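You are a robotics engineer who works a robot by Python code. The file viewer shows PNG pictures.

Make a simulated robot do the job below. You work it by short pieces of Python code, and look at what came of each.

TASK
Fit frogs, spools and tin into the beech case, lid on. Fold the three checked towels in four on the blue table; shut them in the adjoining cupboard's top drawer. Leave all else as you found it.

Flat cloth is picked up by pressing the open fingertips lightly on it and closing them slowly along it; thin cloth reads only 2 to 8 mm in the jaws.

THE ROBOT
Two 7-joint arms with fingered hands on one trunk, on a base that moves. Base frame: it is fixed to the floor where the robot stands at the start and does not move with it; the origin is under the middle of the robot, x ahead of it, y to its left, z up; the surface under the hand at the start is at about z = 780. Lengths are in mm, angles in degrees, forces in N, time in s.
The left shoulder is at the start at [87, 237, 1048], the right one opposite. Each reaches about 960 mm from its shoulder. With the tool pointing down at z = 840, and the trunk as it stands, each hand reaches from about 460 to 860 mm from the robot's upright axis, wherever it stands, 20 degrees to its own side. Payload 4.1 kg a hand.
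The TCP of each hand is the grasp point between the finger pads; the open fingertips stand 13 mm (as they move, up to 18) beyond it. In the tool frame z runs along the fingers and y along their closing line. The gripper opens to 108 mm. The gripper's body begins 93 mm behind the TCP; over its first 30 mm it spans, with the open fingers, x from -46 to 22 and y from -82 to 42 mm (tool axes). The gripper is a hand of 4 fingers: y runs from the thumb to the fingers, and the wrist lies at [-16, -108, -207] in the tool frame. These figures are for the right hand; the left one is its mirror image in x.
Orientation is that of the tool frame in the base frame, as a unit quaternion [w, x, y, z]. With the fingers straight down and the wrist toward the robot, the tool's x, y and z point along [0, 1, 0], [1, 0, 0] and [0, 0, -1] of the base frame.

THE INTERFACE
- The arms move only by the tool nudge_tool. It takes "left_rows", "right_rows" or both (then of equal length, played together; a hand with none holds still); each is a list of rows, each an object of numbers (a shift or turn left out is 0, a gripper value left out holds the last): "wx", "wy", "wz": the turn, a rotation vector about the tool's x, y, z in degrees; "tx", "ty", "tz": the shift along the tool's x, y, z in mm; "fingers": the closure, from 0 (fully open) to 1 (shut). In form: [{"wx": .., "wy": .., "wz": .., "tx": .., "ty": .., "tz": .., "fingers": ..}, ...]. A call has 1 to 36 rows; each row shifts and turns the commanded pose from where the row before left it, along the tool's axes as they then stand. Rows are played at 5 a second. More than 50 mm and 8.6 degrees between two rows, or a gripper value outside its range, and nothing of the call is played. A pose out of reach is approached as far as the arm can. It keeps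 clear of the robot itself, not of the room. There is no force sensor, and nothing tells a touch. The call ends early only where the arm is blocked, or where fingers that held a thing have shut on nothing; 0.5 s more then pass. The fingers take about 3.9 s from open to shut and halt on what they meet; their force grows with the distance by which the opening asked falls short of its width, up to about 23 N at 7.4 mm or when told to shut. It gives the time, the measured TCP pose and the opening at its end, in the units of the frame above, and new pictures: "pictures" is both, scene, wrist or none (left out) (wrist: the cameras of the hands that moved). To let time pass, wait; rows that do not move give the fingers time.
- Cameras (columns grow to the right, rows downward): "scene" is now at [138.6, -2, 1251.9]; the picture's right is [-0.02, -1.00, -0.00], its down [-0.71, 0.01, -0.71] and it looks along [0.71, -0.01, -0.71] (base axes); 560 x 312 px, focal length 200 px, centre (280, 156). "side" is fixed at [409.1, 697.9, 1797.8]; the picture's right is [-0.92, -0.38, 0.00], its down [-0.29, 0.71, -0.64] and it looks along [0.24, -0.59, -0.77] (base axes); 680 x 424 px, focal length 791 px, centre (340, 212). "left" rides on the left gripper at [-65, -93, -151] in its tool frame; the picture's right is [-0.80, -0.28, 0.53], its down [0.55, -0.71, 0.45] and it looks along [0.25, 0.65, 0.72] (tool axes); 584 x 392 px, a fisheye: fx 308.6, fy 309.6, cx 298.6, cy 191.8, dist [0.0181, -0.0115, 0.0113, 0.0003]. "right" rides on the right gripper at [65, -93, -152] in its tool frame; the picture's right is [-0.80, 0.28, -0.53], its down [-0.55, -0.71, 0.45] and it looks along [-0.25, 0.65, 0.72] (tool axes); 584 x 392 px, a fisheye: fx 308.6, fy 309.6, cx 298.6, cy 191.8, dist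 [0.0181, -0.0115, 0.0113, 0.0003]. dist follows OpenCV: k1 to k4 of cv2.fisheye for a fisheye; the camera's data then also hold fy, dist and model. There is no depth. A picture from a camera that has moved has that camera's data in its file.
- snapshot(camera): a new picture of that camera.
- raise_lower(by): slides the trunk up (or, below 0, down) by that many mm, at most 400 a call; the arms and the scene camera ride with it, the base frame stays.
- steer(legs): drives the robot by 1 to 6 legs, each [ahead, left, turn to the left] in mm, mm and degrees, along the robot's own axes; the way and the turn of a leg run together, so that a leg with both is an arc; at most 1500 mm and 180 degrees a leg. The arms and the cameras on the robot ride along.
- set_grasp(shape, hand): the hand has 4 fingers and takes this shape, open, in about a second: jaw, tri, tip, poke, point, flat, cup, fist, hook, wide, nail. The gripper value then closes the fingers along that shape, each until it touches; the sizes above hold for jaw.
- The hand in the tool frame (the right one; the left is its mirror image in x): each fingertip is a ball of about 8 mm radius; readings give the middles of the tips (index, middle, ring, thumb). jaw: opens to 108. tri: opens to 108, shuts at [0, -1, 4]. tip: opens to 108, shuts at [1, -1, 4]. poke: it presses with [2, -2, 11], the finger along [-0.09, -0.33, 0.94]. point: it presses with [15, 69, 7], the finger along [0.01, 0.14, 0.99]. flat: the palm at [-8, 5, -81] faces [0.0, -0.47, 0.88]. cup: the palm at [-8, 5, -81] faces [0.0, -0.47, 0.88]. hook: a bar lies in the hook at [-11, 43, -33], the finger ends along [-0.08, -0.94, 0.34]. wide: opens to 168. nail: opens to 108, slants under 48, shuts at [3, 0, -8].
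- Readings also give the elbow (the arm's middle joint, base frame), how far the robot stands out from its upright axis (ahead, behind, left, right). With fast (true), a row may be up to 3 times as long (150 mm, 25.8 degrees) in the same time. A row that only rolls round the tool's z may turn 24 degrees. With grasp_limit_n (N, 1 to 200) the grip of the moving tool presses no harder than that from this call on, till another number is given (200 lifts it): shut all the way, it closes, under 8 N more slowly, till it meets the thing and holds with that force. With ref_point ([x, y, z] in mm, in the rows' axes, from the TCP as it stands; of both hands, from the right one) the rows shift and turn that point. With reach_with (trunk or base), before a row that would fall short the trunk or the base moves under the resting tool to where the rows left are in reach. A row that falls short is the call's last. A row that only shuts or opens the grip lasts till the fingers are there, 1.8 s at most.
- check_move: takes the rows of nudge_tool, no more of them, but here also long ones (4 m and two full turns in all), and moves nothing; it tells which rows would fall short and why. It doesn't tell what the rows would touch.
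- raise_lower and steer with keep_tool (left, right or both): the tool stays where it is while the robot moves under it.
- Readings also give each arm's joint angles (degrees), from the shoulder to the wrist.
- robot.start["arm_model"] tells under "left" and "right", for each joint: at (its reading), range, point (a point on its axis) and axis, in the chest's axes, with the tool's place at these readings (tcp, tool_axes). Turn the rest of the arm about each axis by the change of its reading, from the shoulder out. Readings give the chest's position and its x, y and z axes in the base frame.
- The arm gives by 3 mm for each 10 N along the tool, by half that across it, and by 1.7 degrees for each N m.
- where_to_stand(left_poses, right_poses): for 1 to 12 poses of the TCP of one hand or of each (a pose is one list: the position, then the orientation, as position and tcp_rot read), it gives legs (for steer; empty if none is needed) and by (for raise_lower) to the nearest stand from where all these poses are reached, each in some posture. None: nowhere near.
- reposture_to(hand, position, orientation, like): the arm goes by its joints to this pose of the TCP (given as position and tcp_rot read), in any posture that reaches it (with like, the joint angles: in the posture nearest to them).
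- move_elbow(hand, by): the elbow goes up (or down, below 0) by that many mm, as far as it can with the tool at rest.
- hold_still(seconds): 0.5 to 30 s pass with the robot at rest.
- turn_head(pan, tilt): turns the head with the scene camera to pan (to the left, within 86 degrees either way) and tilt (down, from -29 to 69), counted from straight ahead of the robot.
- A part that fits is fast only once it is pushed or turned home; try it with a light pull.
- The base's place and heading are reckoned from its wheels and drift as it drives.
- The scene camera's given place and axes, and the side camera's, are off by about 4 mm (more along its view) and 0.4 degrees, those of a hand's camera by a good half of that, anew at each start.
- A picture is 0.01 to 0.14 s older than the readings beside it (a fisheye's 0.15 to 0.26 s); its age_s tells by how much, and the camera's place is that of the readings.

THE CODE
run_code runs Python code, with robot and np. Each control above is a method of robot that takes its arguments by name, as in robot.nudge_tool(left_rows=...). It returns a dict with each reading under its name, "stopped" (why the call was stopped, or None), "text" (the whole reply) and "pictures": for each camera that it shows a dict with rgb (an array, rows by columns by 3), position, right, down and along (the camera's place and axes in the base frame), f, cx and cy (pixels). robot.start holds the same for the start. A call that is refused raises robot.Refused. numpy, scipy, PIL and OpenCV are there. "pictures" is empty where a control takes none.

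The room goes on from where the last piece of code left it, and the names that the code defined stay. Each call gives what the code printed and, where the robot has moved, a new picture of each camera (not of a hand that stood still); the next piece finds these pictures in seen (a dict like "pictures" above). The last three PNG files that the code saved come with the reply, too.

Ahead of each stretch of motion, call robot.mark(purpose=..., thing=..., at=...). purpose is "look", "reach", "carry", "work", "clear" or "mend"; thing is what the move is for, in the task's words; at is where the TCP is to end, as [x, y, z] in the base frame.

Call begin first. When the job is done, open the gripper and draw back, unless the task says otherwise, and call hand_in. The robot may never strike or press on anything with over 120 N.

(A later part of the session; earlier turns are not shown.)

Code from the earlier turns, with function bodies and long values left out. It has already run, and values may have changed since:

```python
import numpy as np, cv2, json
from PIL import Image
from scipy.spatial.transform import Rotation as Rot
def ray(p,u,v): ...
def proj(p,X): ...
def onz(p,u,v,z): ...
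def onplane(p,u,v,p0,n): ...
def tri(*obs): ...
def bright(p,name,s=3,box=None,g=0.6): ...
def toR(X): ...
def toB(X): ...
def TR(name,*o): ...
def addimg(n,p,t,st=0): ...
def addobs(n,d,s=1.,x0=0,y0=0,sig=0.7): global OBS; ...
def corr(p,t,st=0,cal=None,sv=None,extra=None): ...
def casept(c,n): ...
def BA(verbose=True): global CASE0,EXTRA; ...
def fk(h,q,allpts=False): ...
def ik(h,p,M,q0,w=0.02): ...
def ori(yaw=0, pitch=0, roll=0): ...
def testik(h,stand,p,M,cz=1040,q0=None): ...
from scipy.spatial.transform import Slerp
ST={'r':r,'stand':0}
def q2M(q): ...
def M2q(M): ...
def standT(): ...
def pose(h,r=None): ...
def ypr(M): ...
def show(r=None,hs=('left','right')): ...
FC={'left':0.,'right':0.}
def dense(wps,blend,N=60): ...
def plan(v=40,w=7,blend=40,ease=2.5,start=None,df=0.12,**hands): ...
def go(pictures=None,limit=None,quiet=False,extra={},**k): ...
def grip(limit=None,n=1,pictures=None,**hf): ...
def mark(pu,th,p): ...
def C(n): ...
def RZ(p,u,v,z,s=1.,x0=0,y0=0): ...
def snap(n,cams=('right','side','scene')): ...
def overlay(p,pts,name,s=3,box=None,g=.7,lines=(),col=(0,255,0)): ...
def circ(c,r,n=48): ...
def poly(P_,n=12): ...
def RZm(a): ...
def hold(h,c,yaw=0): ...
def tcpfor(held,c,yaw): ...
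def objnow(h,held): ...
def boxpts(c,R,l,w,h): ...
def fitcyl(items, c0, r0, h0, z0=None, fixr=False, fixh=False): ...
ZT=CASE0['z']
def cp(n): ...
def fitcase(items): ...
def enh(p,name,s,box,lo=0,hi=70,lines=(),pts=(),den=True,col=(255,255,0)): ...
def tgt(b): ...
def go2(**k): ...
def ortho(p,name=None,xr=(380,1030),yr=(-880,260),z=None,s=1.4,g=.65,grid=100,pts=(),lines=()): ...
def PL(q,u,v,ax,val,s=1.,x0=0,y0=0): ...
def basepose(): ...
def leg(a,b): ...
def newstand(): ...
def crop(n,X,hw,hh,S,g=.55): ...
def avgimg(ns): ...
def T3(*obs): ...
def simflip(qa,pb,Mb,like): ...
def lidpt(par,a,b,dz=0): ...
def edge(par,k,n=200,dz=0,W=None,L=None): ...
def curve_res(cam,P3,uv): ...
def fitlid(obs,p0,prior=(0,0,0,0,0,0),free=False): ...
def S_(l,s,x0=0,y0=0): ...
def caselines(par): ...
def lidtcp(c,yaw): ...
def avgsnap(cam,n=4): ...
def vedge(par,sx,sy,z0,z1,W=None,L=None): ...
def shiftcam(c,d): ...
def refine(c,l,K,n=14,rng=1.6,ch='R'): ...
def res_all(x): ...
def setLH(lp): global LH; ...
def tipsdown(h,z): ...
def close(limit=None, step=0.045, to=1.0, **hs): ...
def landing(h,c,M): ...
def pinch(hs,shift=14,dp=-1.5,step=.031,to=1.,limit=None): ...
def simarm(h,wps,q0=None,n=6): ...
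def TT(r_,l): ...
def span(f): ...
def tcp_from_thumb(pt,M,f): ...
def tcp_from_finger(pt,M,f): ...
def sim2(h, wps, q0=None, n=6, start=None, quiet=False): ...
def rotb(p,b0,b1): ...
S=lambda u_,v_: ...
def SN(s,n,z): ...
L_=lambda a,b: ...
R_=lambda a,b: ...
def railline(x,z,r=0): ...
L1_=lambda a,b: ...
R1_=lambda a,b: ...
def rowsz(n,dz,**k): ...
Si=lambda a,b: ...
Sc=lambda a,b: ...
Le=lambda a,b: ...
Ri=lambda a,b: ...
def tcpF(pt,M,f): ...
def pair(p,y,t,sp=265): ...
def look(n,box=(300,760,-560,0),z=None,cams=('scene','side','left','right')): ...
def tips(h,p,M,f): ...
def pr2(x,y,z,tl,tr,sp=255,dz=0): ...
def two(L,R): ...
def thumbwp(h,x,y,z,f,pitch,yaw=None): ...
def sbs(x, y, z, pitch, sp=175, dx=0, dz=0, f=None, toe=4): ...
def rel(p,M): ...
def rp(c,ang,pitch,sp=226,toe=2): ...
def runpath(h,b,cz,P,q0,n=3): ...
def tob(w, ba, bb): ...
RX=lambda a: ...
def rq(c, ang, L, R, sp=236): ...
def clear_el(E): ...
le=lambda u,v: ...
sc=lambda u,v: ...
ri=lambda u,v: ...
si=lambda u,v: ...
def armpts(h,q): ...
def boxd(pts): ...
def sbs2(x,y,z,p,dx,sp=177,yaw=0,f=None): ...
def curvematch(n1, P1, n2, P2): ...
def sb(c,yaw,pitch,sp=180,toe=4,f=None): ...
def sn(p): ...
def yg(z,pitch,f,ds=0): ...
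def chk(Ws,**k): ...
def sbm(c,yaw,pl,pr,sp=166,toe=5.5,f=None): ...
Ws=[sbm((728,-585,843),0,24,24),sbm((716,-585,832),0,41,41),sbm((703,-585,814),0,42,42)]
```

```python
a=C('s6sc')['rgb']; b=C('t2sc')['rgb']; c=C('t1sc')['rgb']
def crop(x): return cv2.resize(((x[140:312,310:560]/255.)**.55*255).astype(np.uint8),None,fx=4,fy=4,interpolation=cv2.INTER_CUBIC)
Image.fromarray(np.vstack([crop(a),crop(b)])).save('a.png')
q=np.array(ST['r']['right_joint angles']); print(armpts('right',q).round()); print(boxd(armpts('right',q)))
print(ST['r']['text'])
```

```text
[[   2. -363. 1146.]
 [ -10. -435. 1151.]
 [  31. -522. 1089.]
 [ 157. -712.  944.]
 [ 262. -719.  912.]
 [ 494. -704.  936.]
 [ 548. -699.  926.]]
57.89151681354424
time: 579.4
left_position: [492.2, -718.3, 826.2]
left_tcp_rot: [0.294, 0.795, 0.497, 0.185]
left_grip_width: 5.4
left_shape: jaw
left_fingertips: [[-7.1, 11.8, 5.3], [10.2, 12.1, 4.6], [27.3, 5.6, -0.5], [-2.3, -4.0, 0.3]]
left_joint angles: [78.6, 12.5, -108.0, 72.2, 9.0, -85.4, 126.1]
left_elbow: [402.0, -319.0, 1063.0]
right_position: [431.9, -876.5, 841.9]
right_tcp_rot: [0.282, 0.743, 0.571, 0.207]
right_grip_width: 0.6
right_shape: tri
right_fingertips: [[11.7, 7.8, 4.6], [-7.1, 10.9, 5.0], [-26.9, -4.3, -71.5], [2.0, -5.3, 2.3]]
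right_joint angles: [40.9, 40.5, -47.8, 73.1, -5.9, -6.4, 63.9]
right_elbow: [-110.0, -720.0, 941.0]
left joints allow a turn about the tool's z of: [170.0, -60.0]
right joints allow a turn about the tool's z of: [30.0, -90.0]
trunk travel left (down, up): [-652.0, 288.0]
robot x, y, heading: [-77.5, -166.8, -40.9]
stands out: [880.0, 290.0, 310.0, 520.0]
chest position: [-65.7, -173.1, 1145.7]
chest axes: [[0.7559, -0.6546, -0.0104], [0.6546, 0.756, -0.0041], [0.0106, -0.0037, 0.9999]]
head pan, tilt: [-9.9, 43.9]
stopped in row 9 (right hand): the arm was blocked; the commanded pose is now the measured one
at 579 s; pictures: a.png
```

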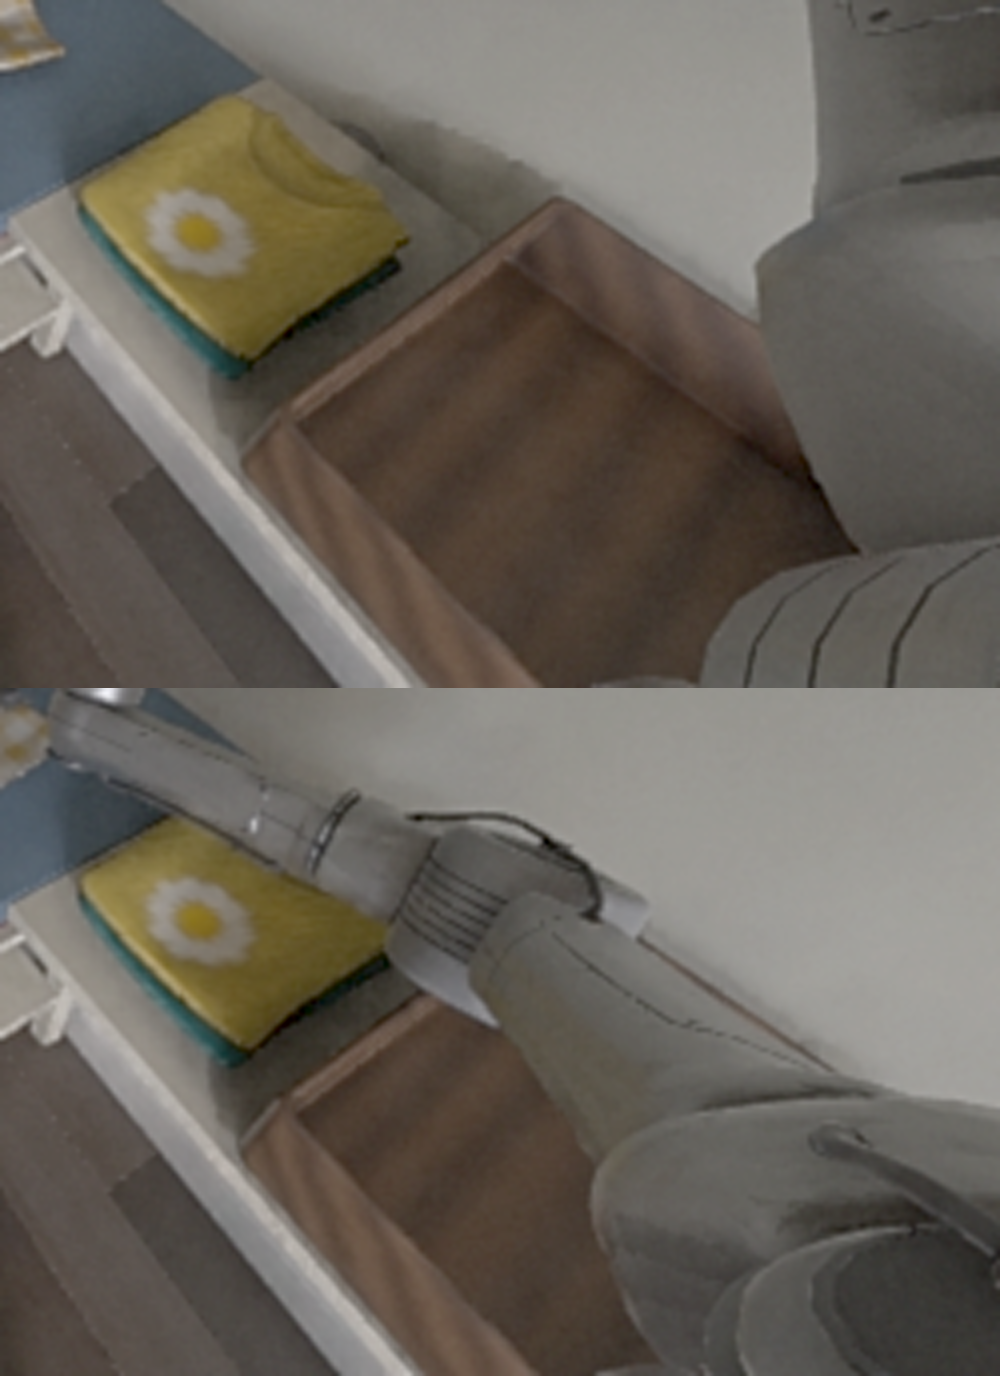

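```python
mark('mend','yellow checked towel',pose('right')[0])
r=robot.move_elbow(hand='right',by=110); ST['r']=r; show()
q=np.array(ST['r']['right_joint angles']); print(boxd(armpts('right',q)))
simarm('right',[sbm((703,-585,816),0,42,40)[1][:2]])
```

```text
left [ 711.4 -502.   825.8] ypr [-5.7 40.6  0.2] w 5.4 q [  78.6   12.4 -108.1   72.1    8.9  -85.4  126.1] elb [ 488.  -158.9 1063. ]
right [ 710.1 -670.9  842.5] ypr [ 5.9 40.9 -1.1] w 0.6 q [ 41.5  41.1 -48.9  71.2 -15.5  -4.5  74.6] elb [ 148.  -716.3  946. ]
t 580.4 stopped None chest [  -1.2 -185.3 1146.3]
62.316422515680294
right [ 703. -668.  816.] q [ 39.  39. -48.  68. -16.  -2.  73.] e 0.0 el [ 154. -704.  932.] wr [ 490. -705.  905.]
at 580 s; pictures: scene, side
```

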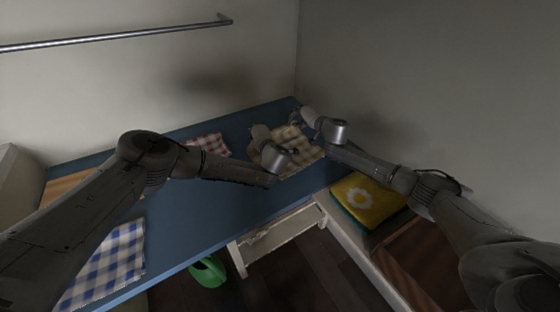

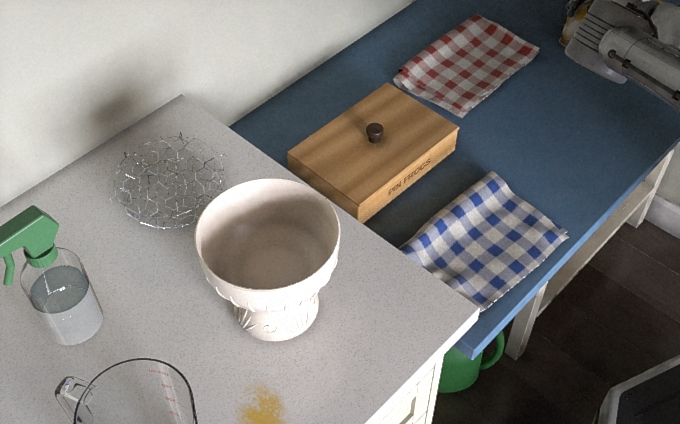

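```python
print(r['text'].split('\n')[-3:])
def simd(h,wps,q0=None,n=6,base=None,cz_=None):
    q=np.array(ST['r'][h+'_joint angles']) if q0 is None else np.array(q0,float); p0,M0=pose(h); bp=basepose() if base is None else base; c=ST['r']['chest position'][2] if cz_ is None else cz_
    for w in wps:
        p1,M1=np.array(w[0],float),w[1]; sl=Slerp([0,1],Rot.from_matrix([M0,M1])); bd=1e9; q6=[]; em=0
        for t in np.linspace(0,1,n+1)[1:]:
            q,e,pts=testik(h,bp,p0+(p1-p0)*t,sl(t).as_matrix(),c,q); bd=min(bd,boxd(pts)); q6.append(q[5]); em=max(em,e)
        print(h,p1.round(),'q',q.round(),'e',round(em,1),'el',pts[3].round(),'box',round(bd),'q6',np.round([min(q6),max(q6)])); p0,M0=p1,M1
    return q
p,M=pose('right')
simd('right',[(p+[0,0,5],ori(6,36,0)),(p+[-25,0,40],ori(8,25,0)),((640,-640,910),ori(25,12,0)),((560,-520,900),ori(70,3,0)),((550,-470,860),ori(90,2,0)),((550,-470,791),ori(90,2,0))])
```

```text
['chest position: [-65.7, -173.3, 1146.3]', 'chest axes: [[0.7559, -0.6546, -0.0105], [0.6546, 0.756, -0.004], [0.0106, -0.0039, 0.9999]]', 'head pan, tilt: [-9.9, 43.9]']
right [ 710. -671.  847.] q [ 48.  46. -61.  71.  -8.  -6.  79.] e 0.0 el [ 170. -734.  991.] box 67 q6 [-6. -4.]
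right [ 685. -671.  882.] q [ 68.  57. -90.  81.   9.  -8.  85.] e 0.0 el [ 183. -768. 1117.] box 123 q6 [-8. -7.]
right [ 640. -640.  910.] q [  94.   58. -123.   83.   14.   13.   90.] e 0.0 el [ 210. -746. 1242.] box 239 q6 [-5. 13.]
right [ 560. -520.  900.] q [ 101.   50. -130.   84.    1.   40.   78.] e 0.0 el [ 250. -705. 1271.] box 338 q6 [18. 40.]
right [ 550. -470.  860.] q [  98.   42. -129.   78.   -3.   49.   68.] e 0.0 el [ 291. -672. 1239.] box 368 q6 [41. 49.]
right [ 550. -470.  791.] q [  91.   38. -128.   73.   -3.   47.   64.] e 0.0 el [ 303. -667. 1189.] box 326 q6 [47. 49.]
at 580 s; pictures: none, as the robot has not moved
```

```python
pl,Ml=pose('left'); pr_,Mr=pose('right'); Mr2=ori(6,37,0)
FC['left']=FC['right']=1.
p1=np.array([703,-502,815.])
mark('clear','yellow checked towel',p1)
go2(left=[(p1,Ml,1.),(p1+Ml[:,1]*9,Ml,.8),(p1+Ml[:,1]*21,Ml,.55)],right=[(pr_+[-2,0,0],Mr2,1.),(pr_+[-2,0,0]+Mr2[:,1]*5,Mr2,.8),(pr_+[-2,0,0]+Mr2[:,1]*12,Mr2,.55)],v=8,blend=4,df=.06)
r=robot.hold_still(seconds=.5); ST['r']=r; show()
look('t3')
bright(C('t3ri'),'b.png',2,g=.6); bright(C('t3le'),'c.png',2,g=.6); bright(C('t3sc'),'a.png',8,(235,100,345,195))
```

```text
left [ 718.8 -503.3  828.6] ypr [-5.7 40.6  0.2] w 47.4 q [  78.4   12.4 -107.4   70.9    8.6  -84.3  125.3] elb [ 488.  -158.9 1063. ]
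right [ 718.7 -669.   850.2] ypr [ 5.9 36.9  0. ] w 48.0 q [ 48.4  45.  -59.3  71.1  -9.2  -5.9  78.7] elb [ 165.  -733.5  987. ]
t 584.4 stopped None chest [  -1.1 -185.4 1146.3]
left [ 718.8 -503.3  828.5] ypr [-5.7 40.6  0.2] w 47.4 q [  78.4   12.4 -107.4   70.9    8.6  -84.3  125.3] elb [ 488.  -158.9 1063. ]
right [ 718.5 -669.1  850. ] ypr [ 5.9 36.9  0. ] w 48.0 q [ 48.4  45.  -59.4  71.1  -9.2  -5.9  78.7] elb [ 165.  -733.5  987. ]
t 584.9 stopped None chest [  -1.1 -185.4 1146.3]
at 585 s; pictures: scene, right, left, side, b.png, c.png, a.png
```

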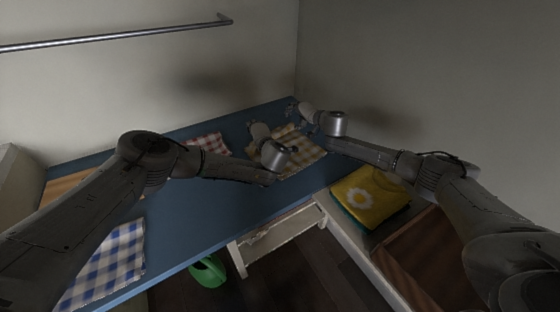

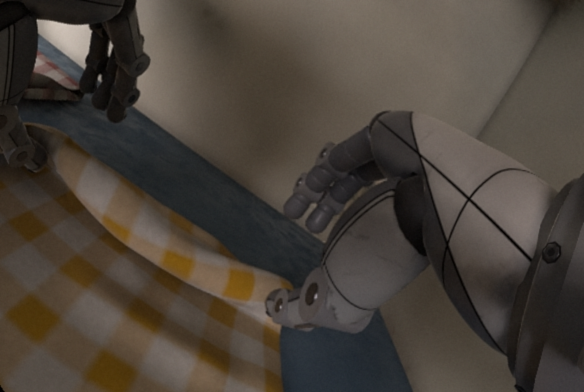

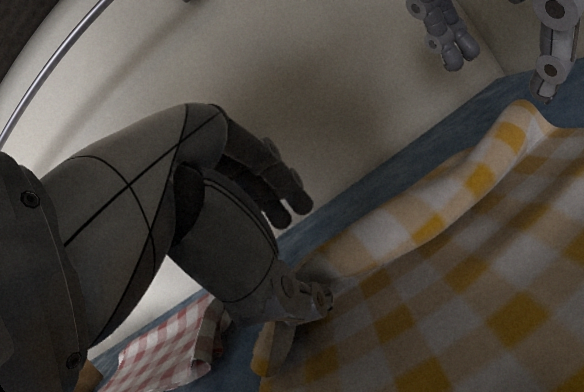

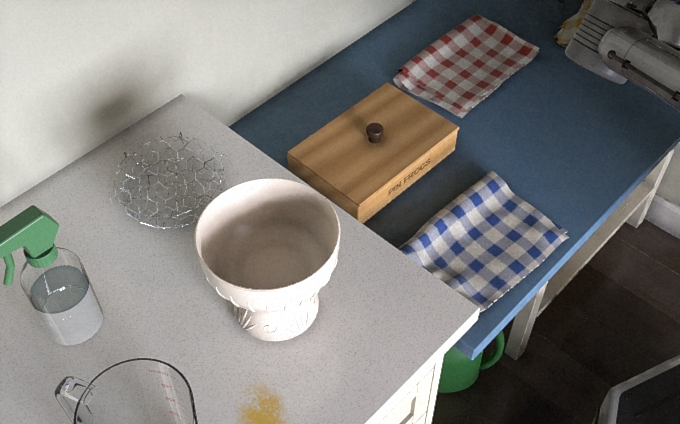

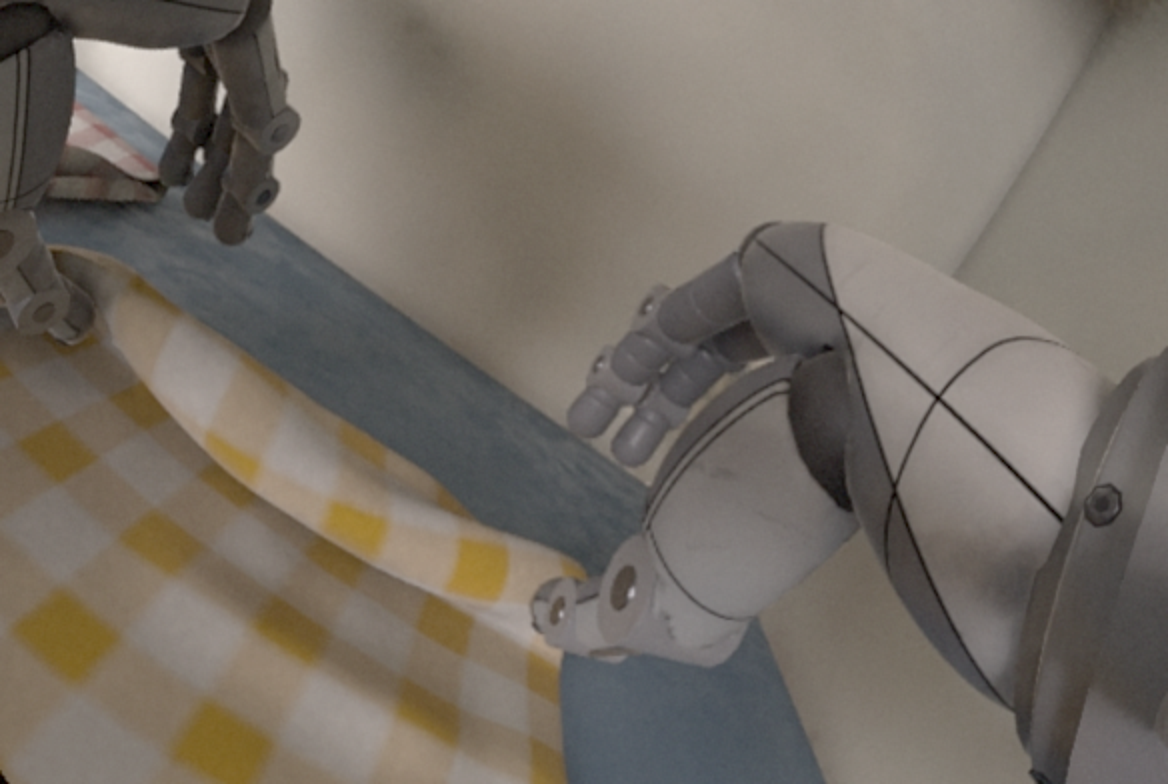

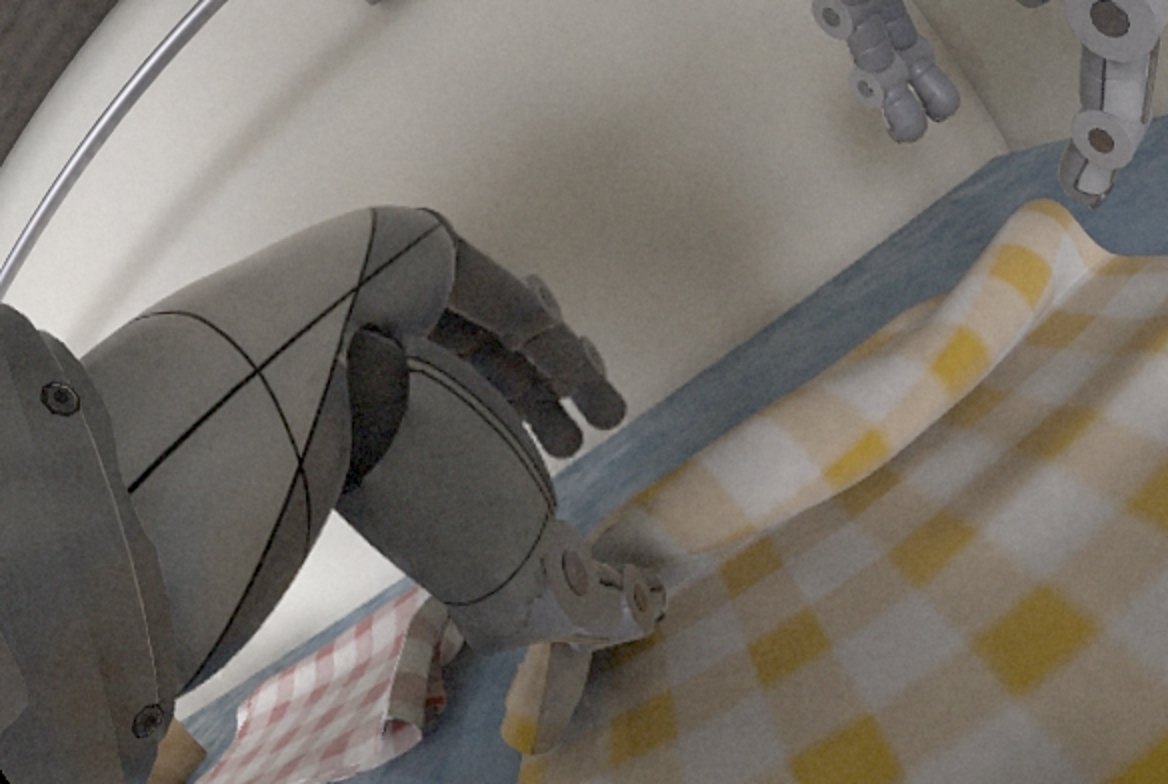

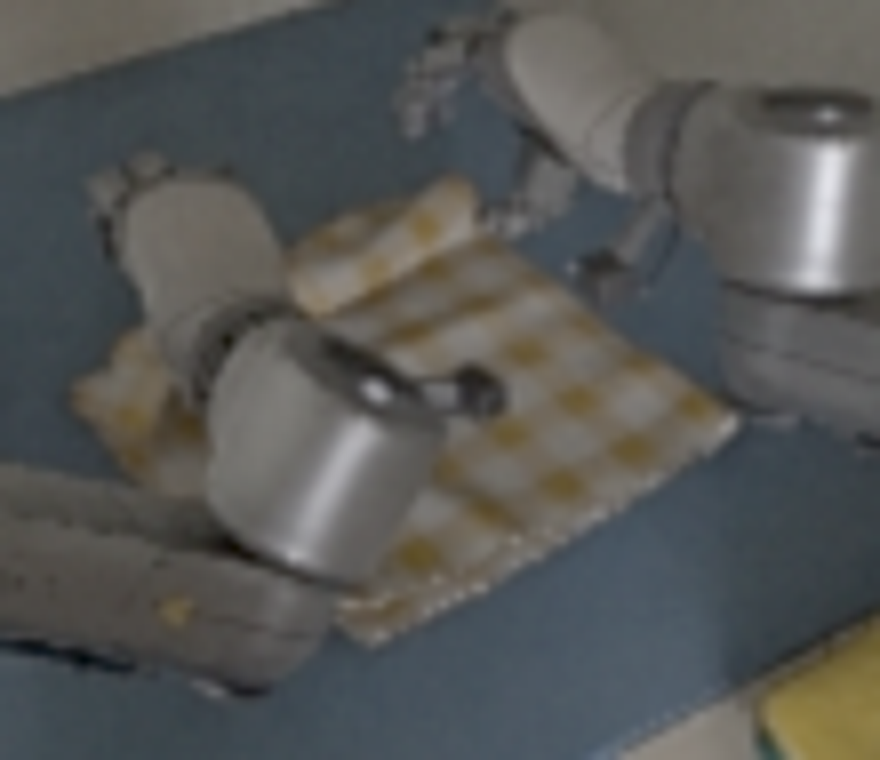

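```python
bright(C('t3si'),'a.png',14,(545,0,605,60),g=.7)
bright(C('t3le'),'b.png',7,(220,240,400,392),g=.45)
print(T3(('t3sc',72,398,8,235,100),('t3le',505,735,2,0,0)))
print(T3(('t3ri',355,528,2,0,0),('t3le',960,358,2,0,0),('t3sc',375,270,8,235,100)))
print(T3(('t3ri',230,455,2,0,0),('t3le',858,457,2,0,0)))
print(tips('left',*pose('left'),FC['left']))
```

```text
(array([ 708.2, -431. ,  788.3]), [7.1, 7.1])
(array([ 708.4, -614.6,  806.3]), [2.1, 3.0, 2.7])
(array([ 691.5, -573. ,  809.8]), [0.1, 0.1])
[[ 745.  -514.9  846.5]
 [ 746.8 -496.   846.5]
 [ 746.  -477.9  849.6]
 [ 696.2 -498.4  805.6]]
at 585 s; pictures: a.png, b.png
```

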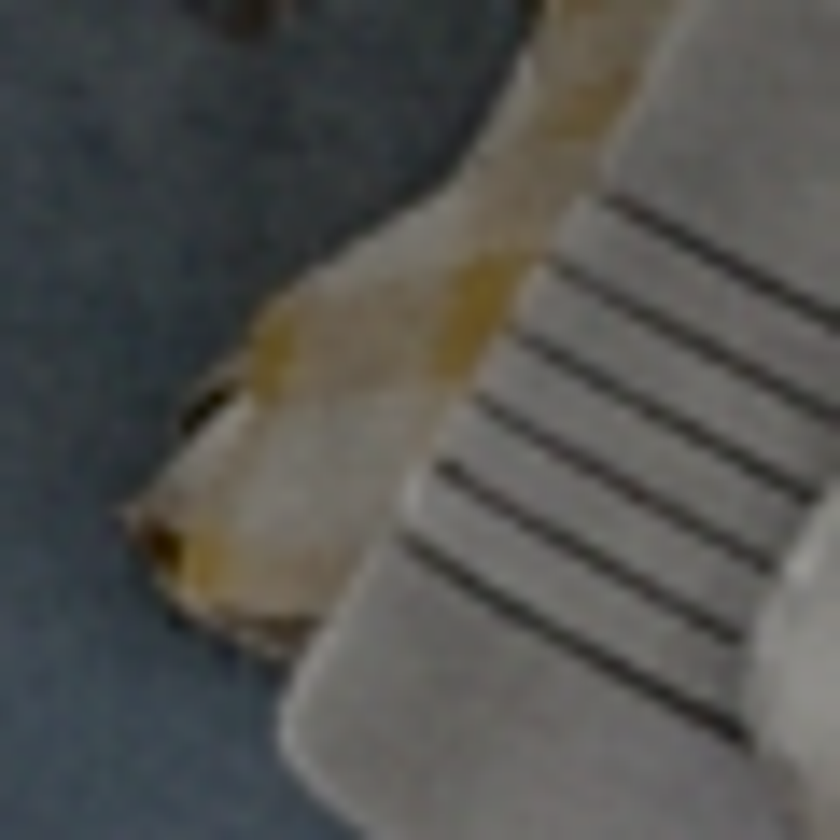

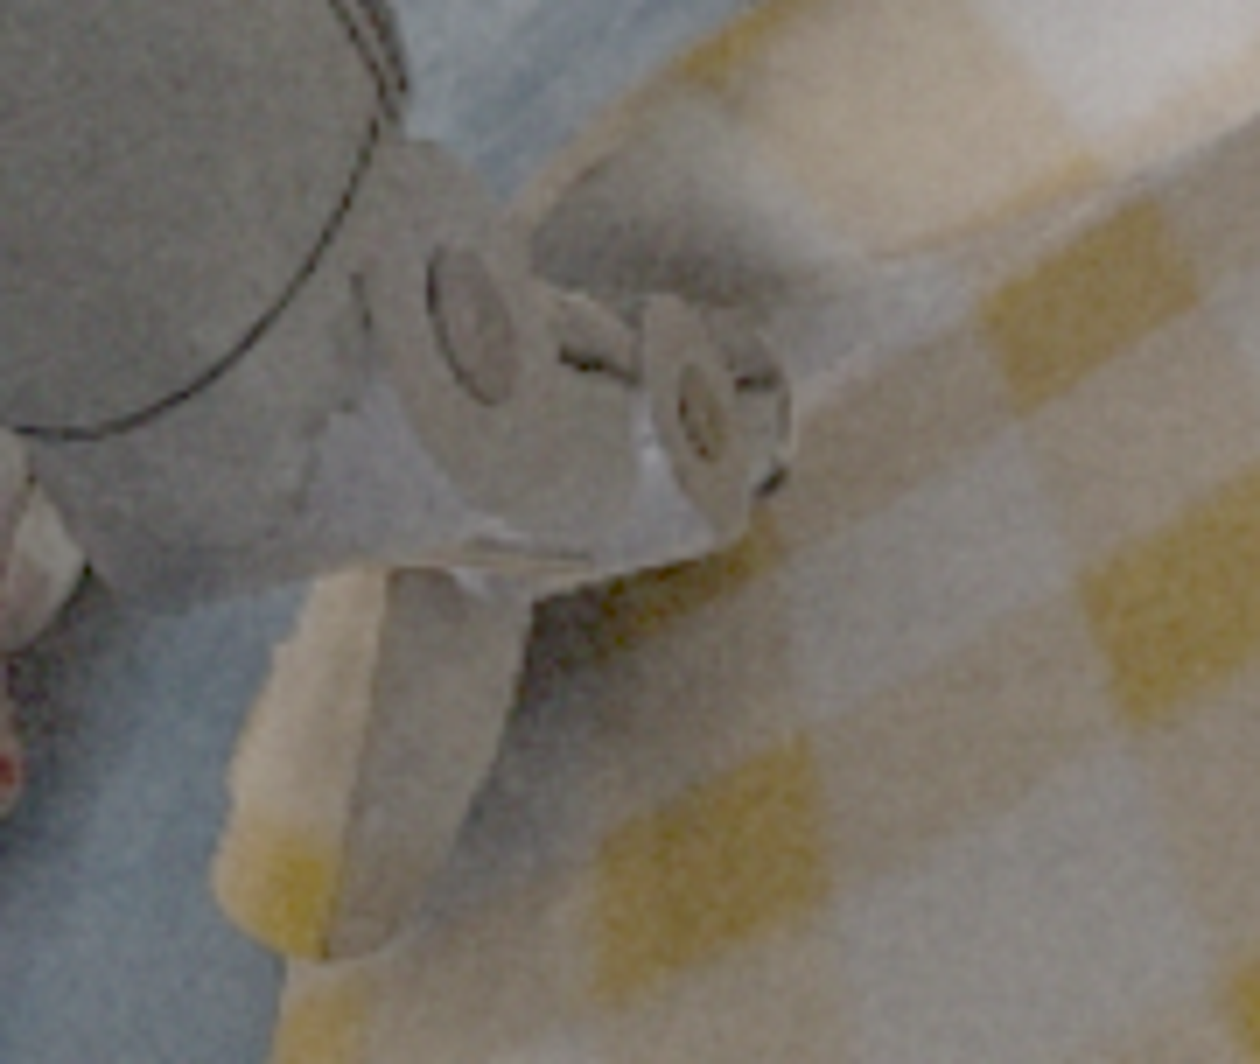

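```python
pl,Ml=pose('left'); pr_,Mr=pose('right')
mark('work','yellow checked towel',pl+[85,14,-5])
go2(left=[(pl+[12,5,-5],Ml,.5),(pl+[85,14,-5],Ml,.45)],right=[(pr_+[-5,0,10],ori(6,33,0),.55),(pr_+[-28,0,38],ori(7,25,0),.55)],v=9,blend=8)
look('t4')
bright(C('t4ri'),'b.png',2,g=.6); bright(C('t4le'),'c.png',2,g=.6); bright(C('t4si'),'a.png',8,(530,0,650,90))
```

```text
left [ 804.1 -488.8  824.8] ypr [-5.7 40.6  0.2] w 58.2 q [  78.2   12.3 -109.9   55.8    9.6  -69.3  125.2] elb [ 486.7 -158.3 1060. ]
right [ 690.6 -668.8  888.3] ypr [ 7.1 25.3 -0.3] w 48.0 q [ 69.3  57.8 -89.1  82.8   8.8 -10.7  85.5] elb [ 174.5 -770.5 1121. ]
t 588.7 stopped None chest [  -0.9 -185.4 1146.2]
at 589 s; pictures: scene, right, left, side, b.png, c.png, a.png
```

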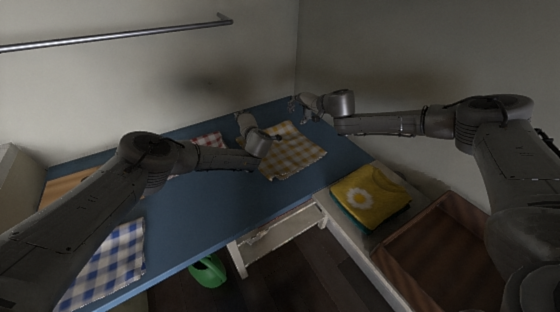

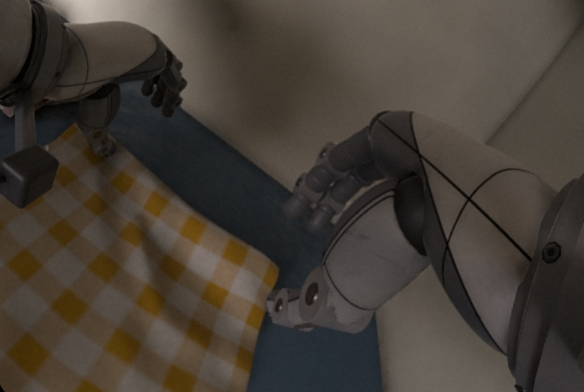

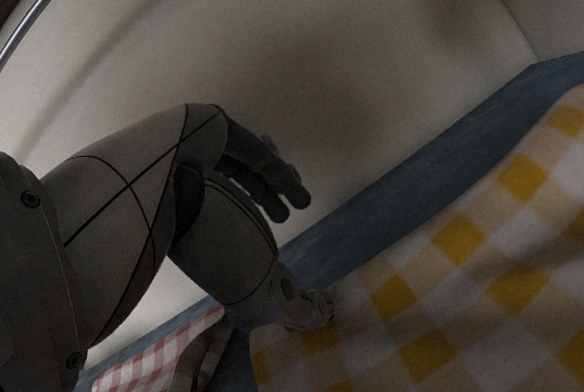

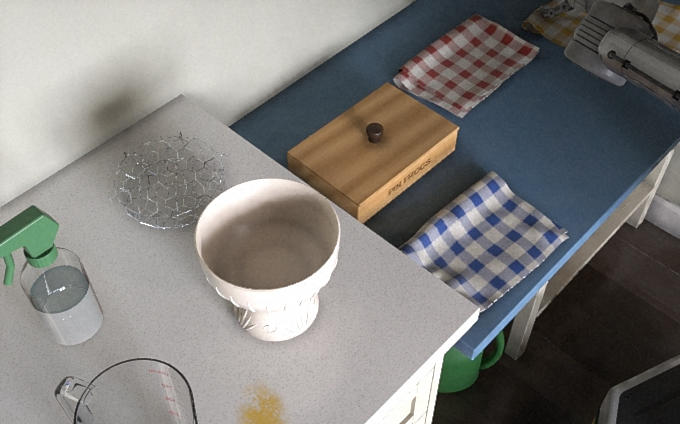

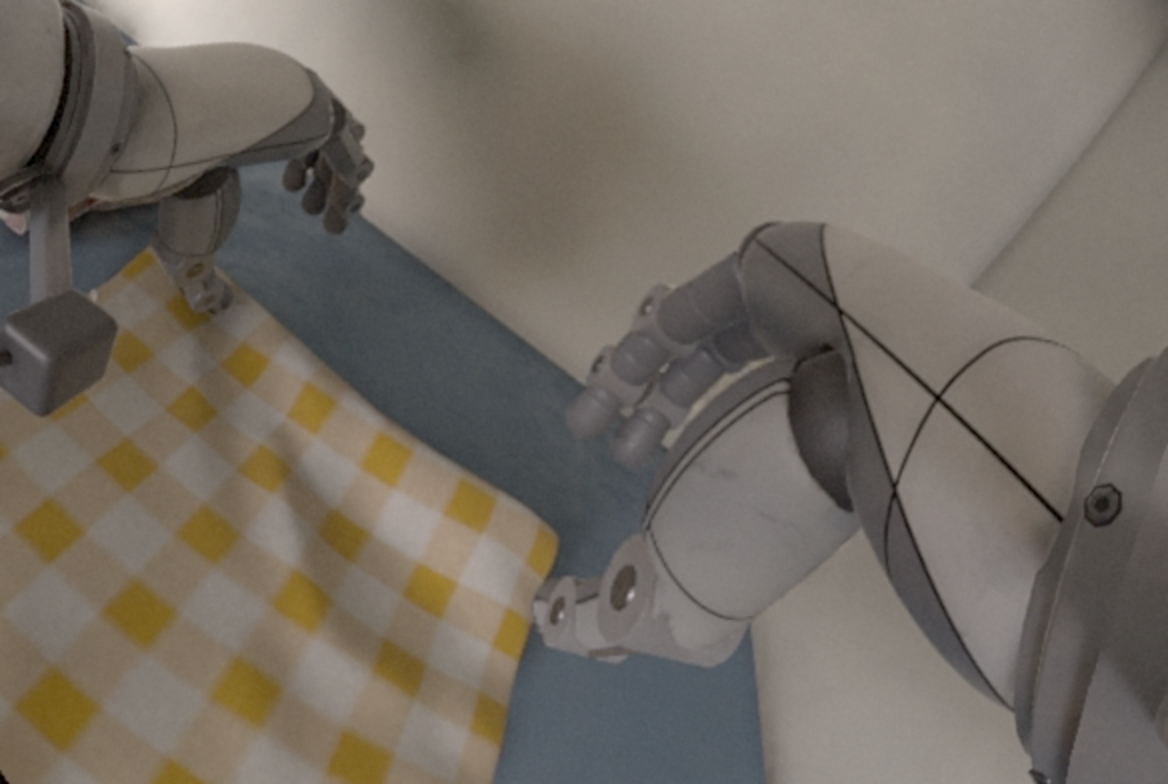

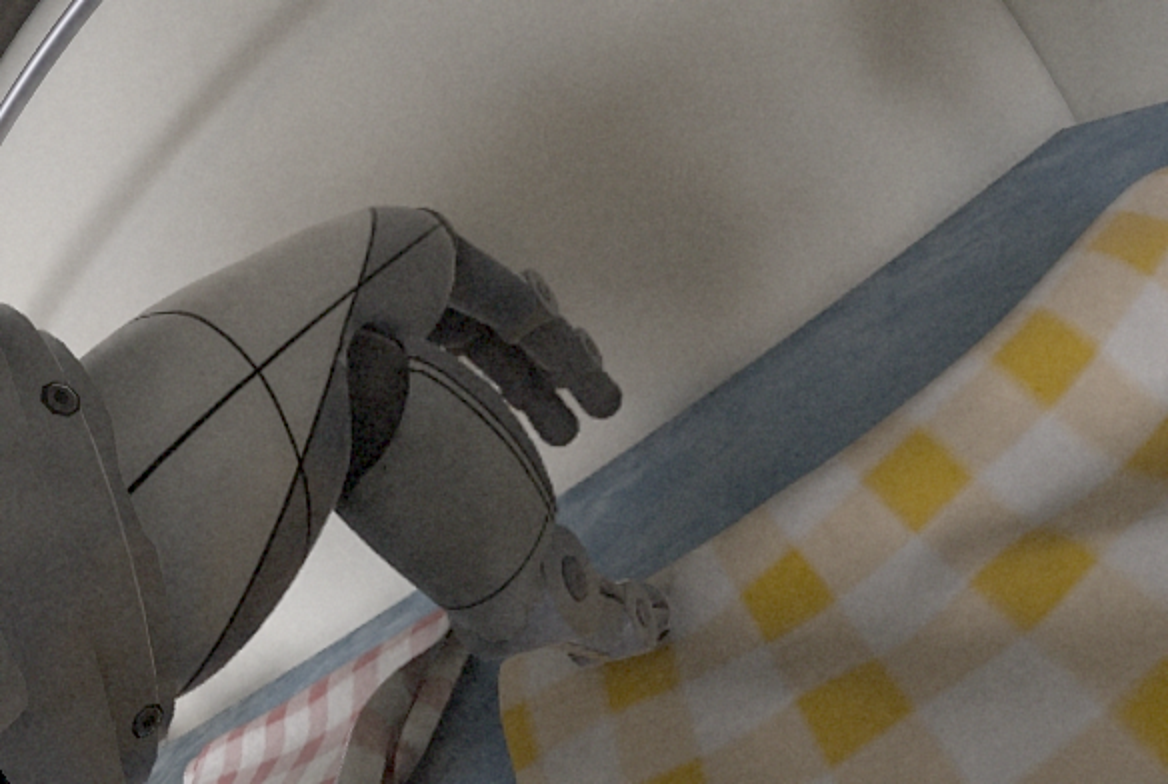

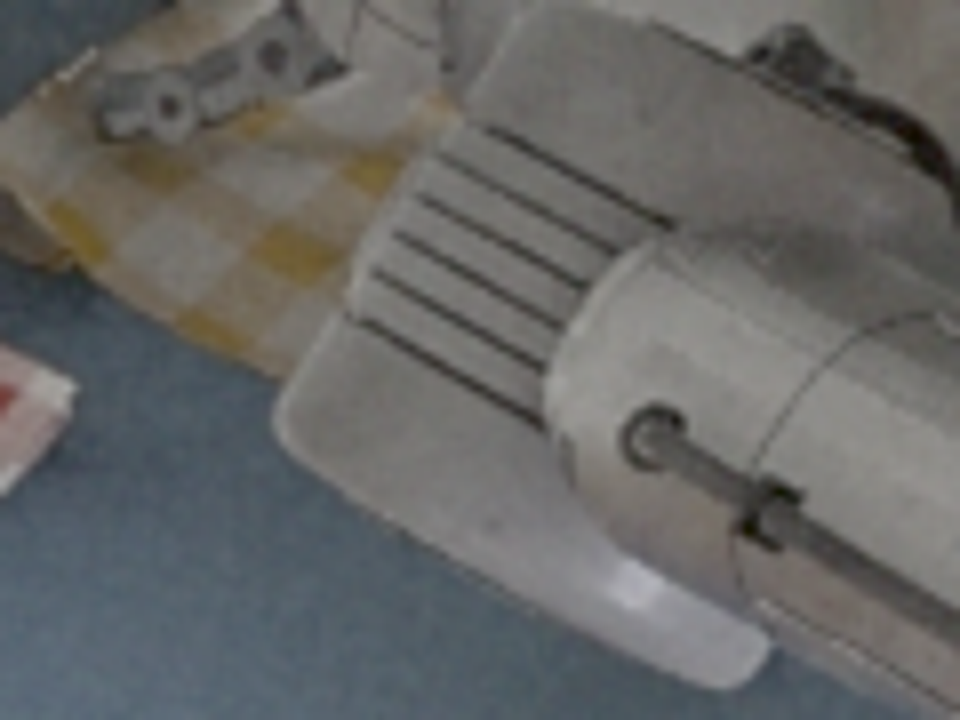

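```python
for xl in (740,760,785):
  for yaw in (-90,-80):
    rows,path=plan(left=[((790,-490,870),ori(-30,25,0),.55),((xl,-465,860),ori(yaw,2,0),.55),((xl,-465,791),ori(yaw,2,0),.55)],v=30)
    print(xl,yaw,len(rows['left_rows']),robot.check_move(left_rows=rows['left_rows'][:36])['text'].split('left fingertips')[0][:330])
ortho(C('t4ri'),'a.png',xr=(560,860),yr=(-760,-400),z=ZT+8,s=2.6,grid=50)
ortho(C('t4si'),'b.png',xr=(560,860),yr=(-760,-400),z=ZT+8,s=2.6,grid=50)
```

```text
740 -90 18 every row is in reach

740 -80 17 every row is in reach

760 -90 18 left hand would fall short: row 17 (row 17: the arm is stretched; short by 9.0 mm and 0.0 degrees; the last pose is in reach with the trunk moved by -50.0 mm; with reach_with the robot looks for a place from which the rows are in reach)

760 -80 17 every row is in reach

785 -90 18 left hand would fall short: row 14, 15, 16, 17 (row 14: joint 3 at its end (1 is at the shoulder); short by 2.0 mm and 3.0 degrees; no clear posture reaches the last pose from here; it does with the base 100.0 mm ahead and 0.0 to the left; it does with the tool turned by [-10.0, -28.0, 1.0] degrees about the base axes; with reac
785 -80 17 left hand would fall short: row 16 (row 16: the arm is stretched; short by 18.0 mm and 0.0 degrees; the last pose is in reach with the trunk moved by -50.0 mm; with reach_with the robot looks for a place from which the rows are in reach)
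at 589 s; pictures: scene, side, a.png, b.png
```

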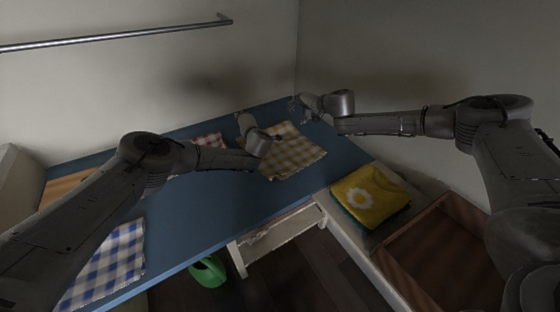

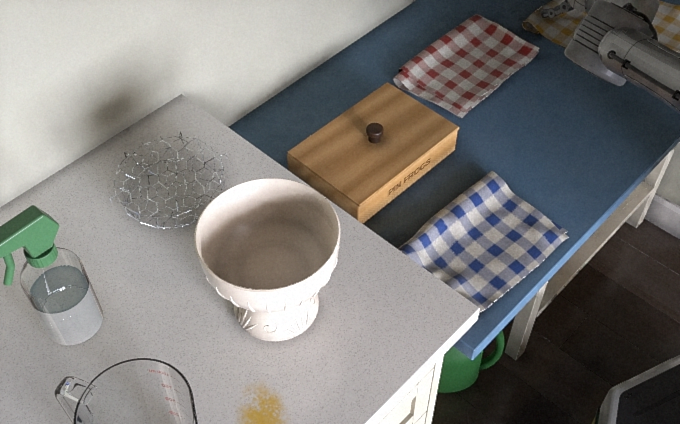

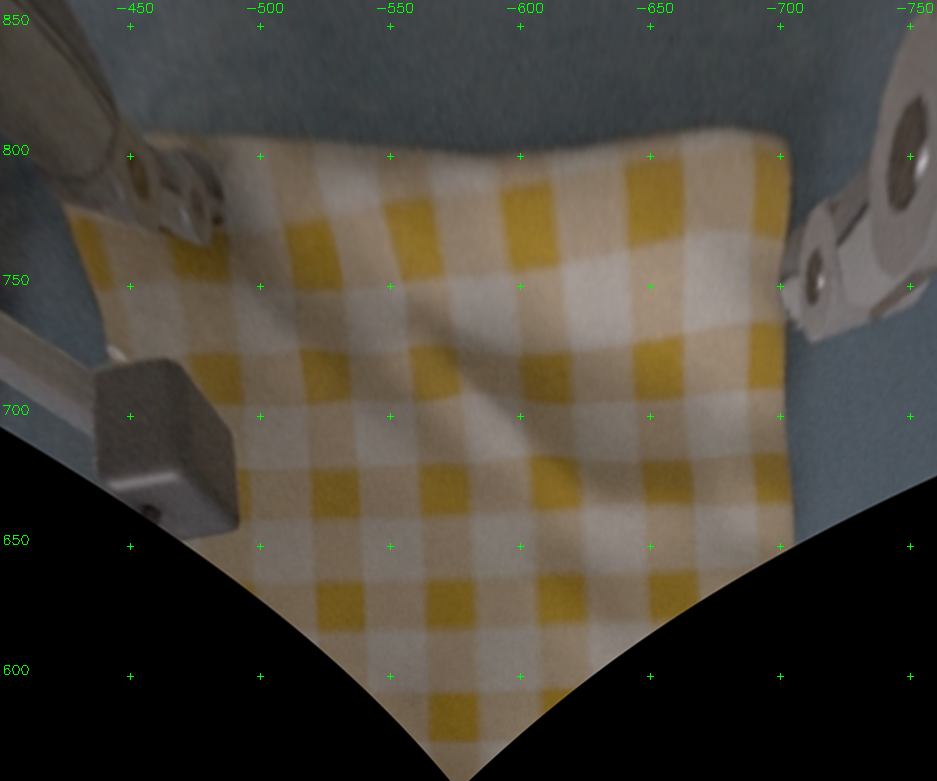

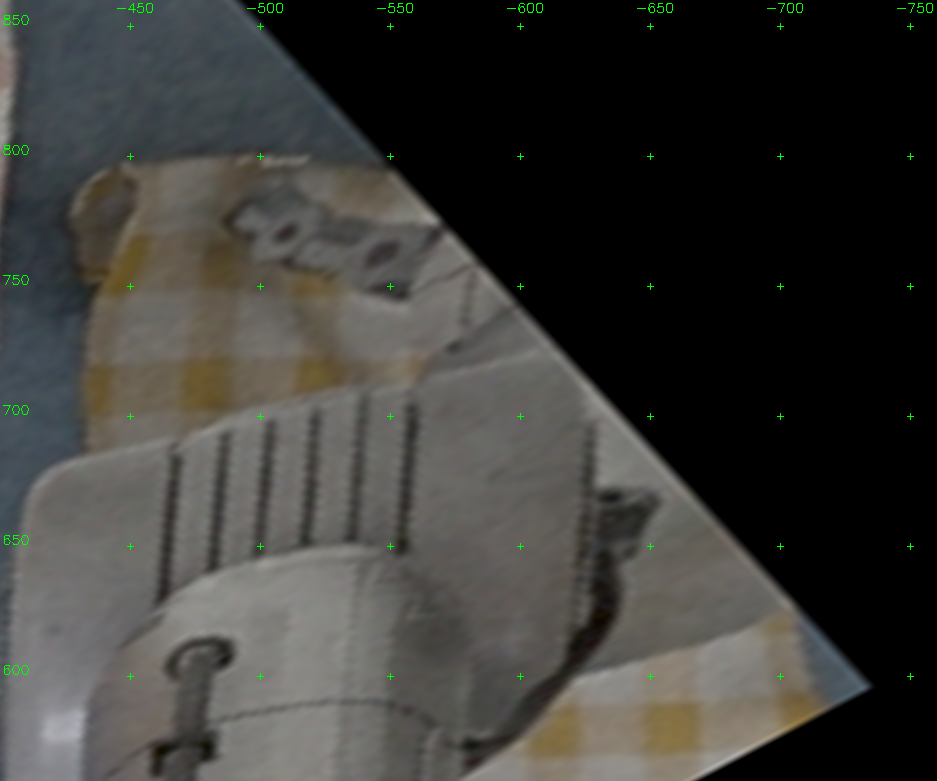

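```python
mark('reach','yellow checked towel',(735,-448,791))
L=[((800,-485,860),ori(-15,33,0),.5),((765,-462,880),ori(-55,15,0),.55),((735,-448,850),ori(-88,1.6,0),.58)]
R=[((665,-650,905),ori(18,17,0),.55),((590,-545,905),ori(58,7,0),.58),((552,-462,850),ori(90,1.6,0),.58)]
simd('right',R); simd('left',L)
go2(left=L,right=R,v=30,blend=30)
look('t5')
bright(C('t5ri'),'b.png',2,g=.6); bright(C('t5le'),'c.png',2,g=.6); ortho(C('t5sc'),'a.png',xr=(400,850),yr=(-800,-350),z=ZT+4,s=2,grid=50)
```

```text
right [ 665. -650.  905.] q [  86.   58. -113.   83.   17.    4.   86.] e 0.0 el [ 205. -756. 1206.] box 237 q6 [-8.  4.]
right [ 590. -545.  905.] q [  98.   52. -128.   82.    6.   34.   80.] e 0.0 el [ 240. -718. 1258.] box 311 q6 [10. 34.]
right [ 552. -462.  850.] q [  97.   40. -129.   77.   -3.   48.   68.] e 0.0 el [ 297. -666. 1234.] box 360 q6 [37. 48.]
left [ 800. -485.  860.] q [  82.   21. -108.   67.   13.  -59.  119.] e 0.0 el [ 523. -116. 1106.] box 441 q6 [-67. -59.]
left [ 765. -462.  880.] q [  93.   34. -119.   73.   22.   -9.  101.] e 0.0 el [ 541.  -54. 1199.] box 489 q6 [-53.  -9.]
left [ 735. -448.  850.] q [  96.   24. -139.   51.   20.   36.   94.] e 0.0 el [ 526. -116. 1193.] box 607 q6 [-1. 36.]
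left [ 733.9 -448.6  850.1] ypr [-88.    1.7   0.2] w 45.1 q [  96.3   25.9 -134.6   52.6   13.4   34.4   96.7] elb [ 521.  -107.1 1198. ]
right [ 550.5 -462.   850.3] ypr [90.4  1.9 -0. ] w 45.1 q [  97.7   41.6 -127.7   78.8   -4.2   47.6   68.2] elb [ 283.5 -673.4 1237. ]
t 592.4 stopped None chest [  -0.3 -184.5 1146. ]
at 592 s; pictures: scene, right, left, side, b.png, c.png, a.png
```

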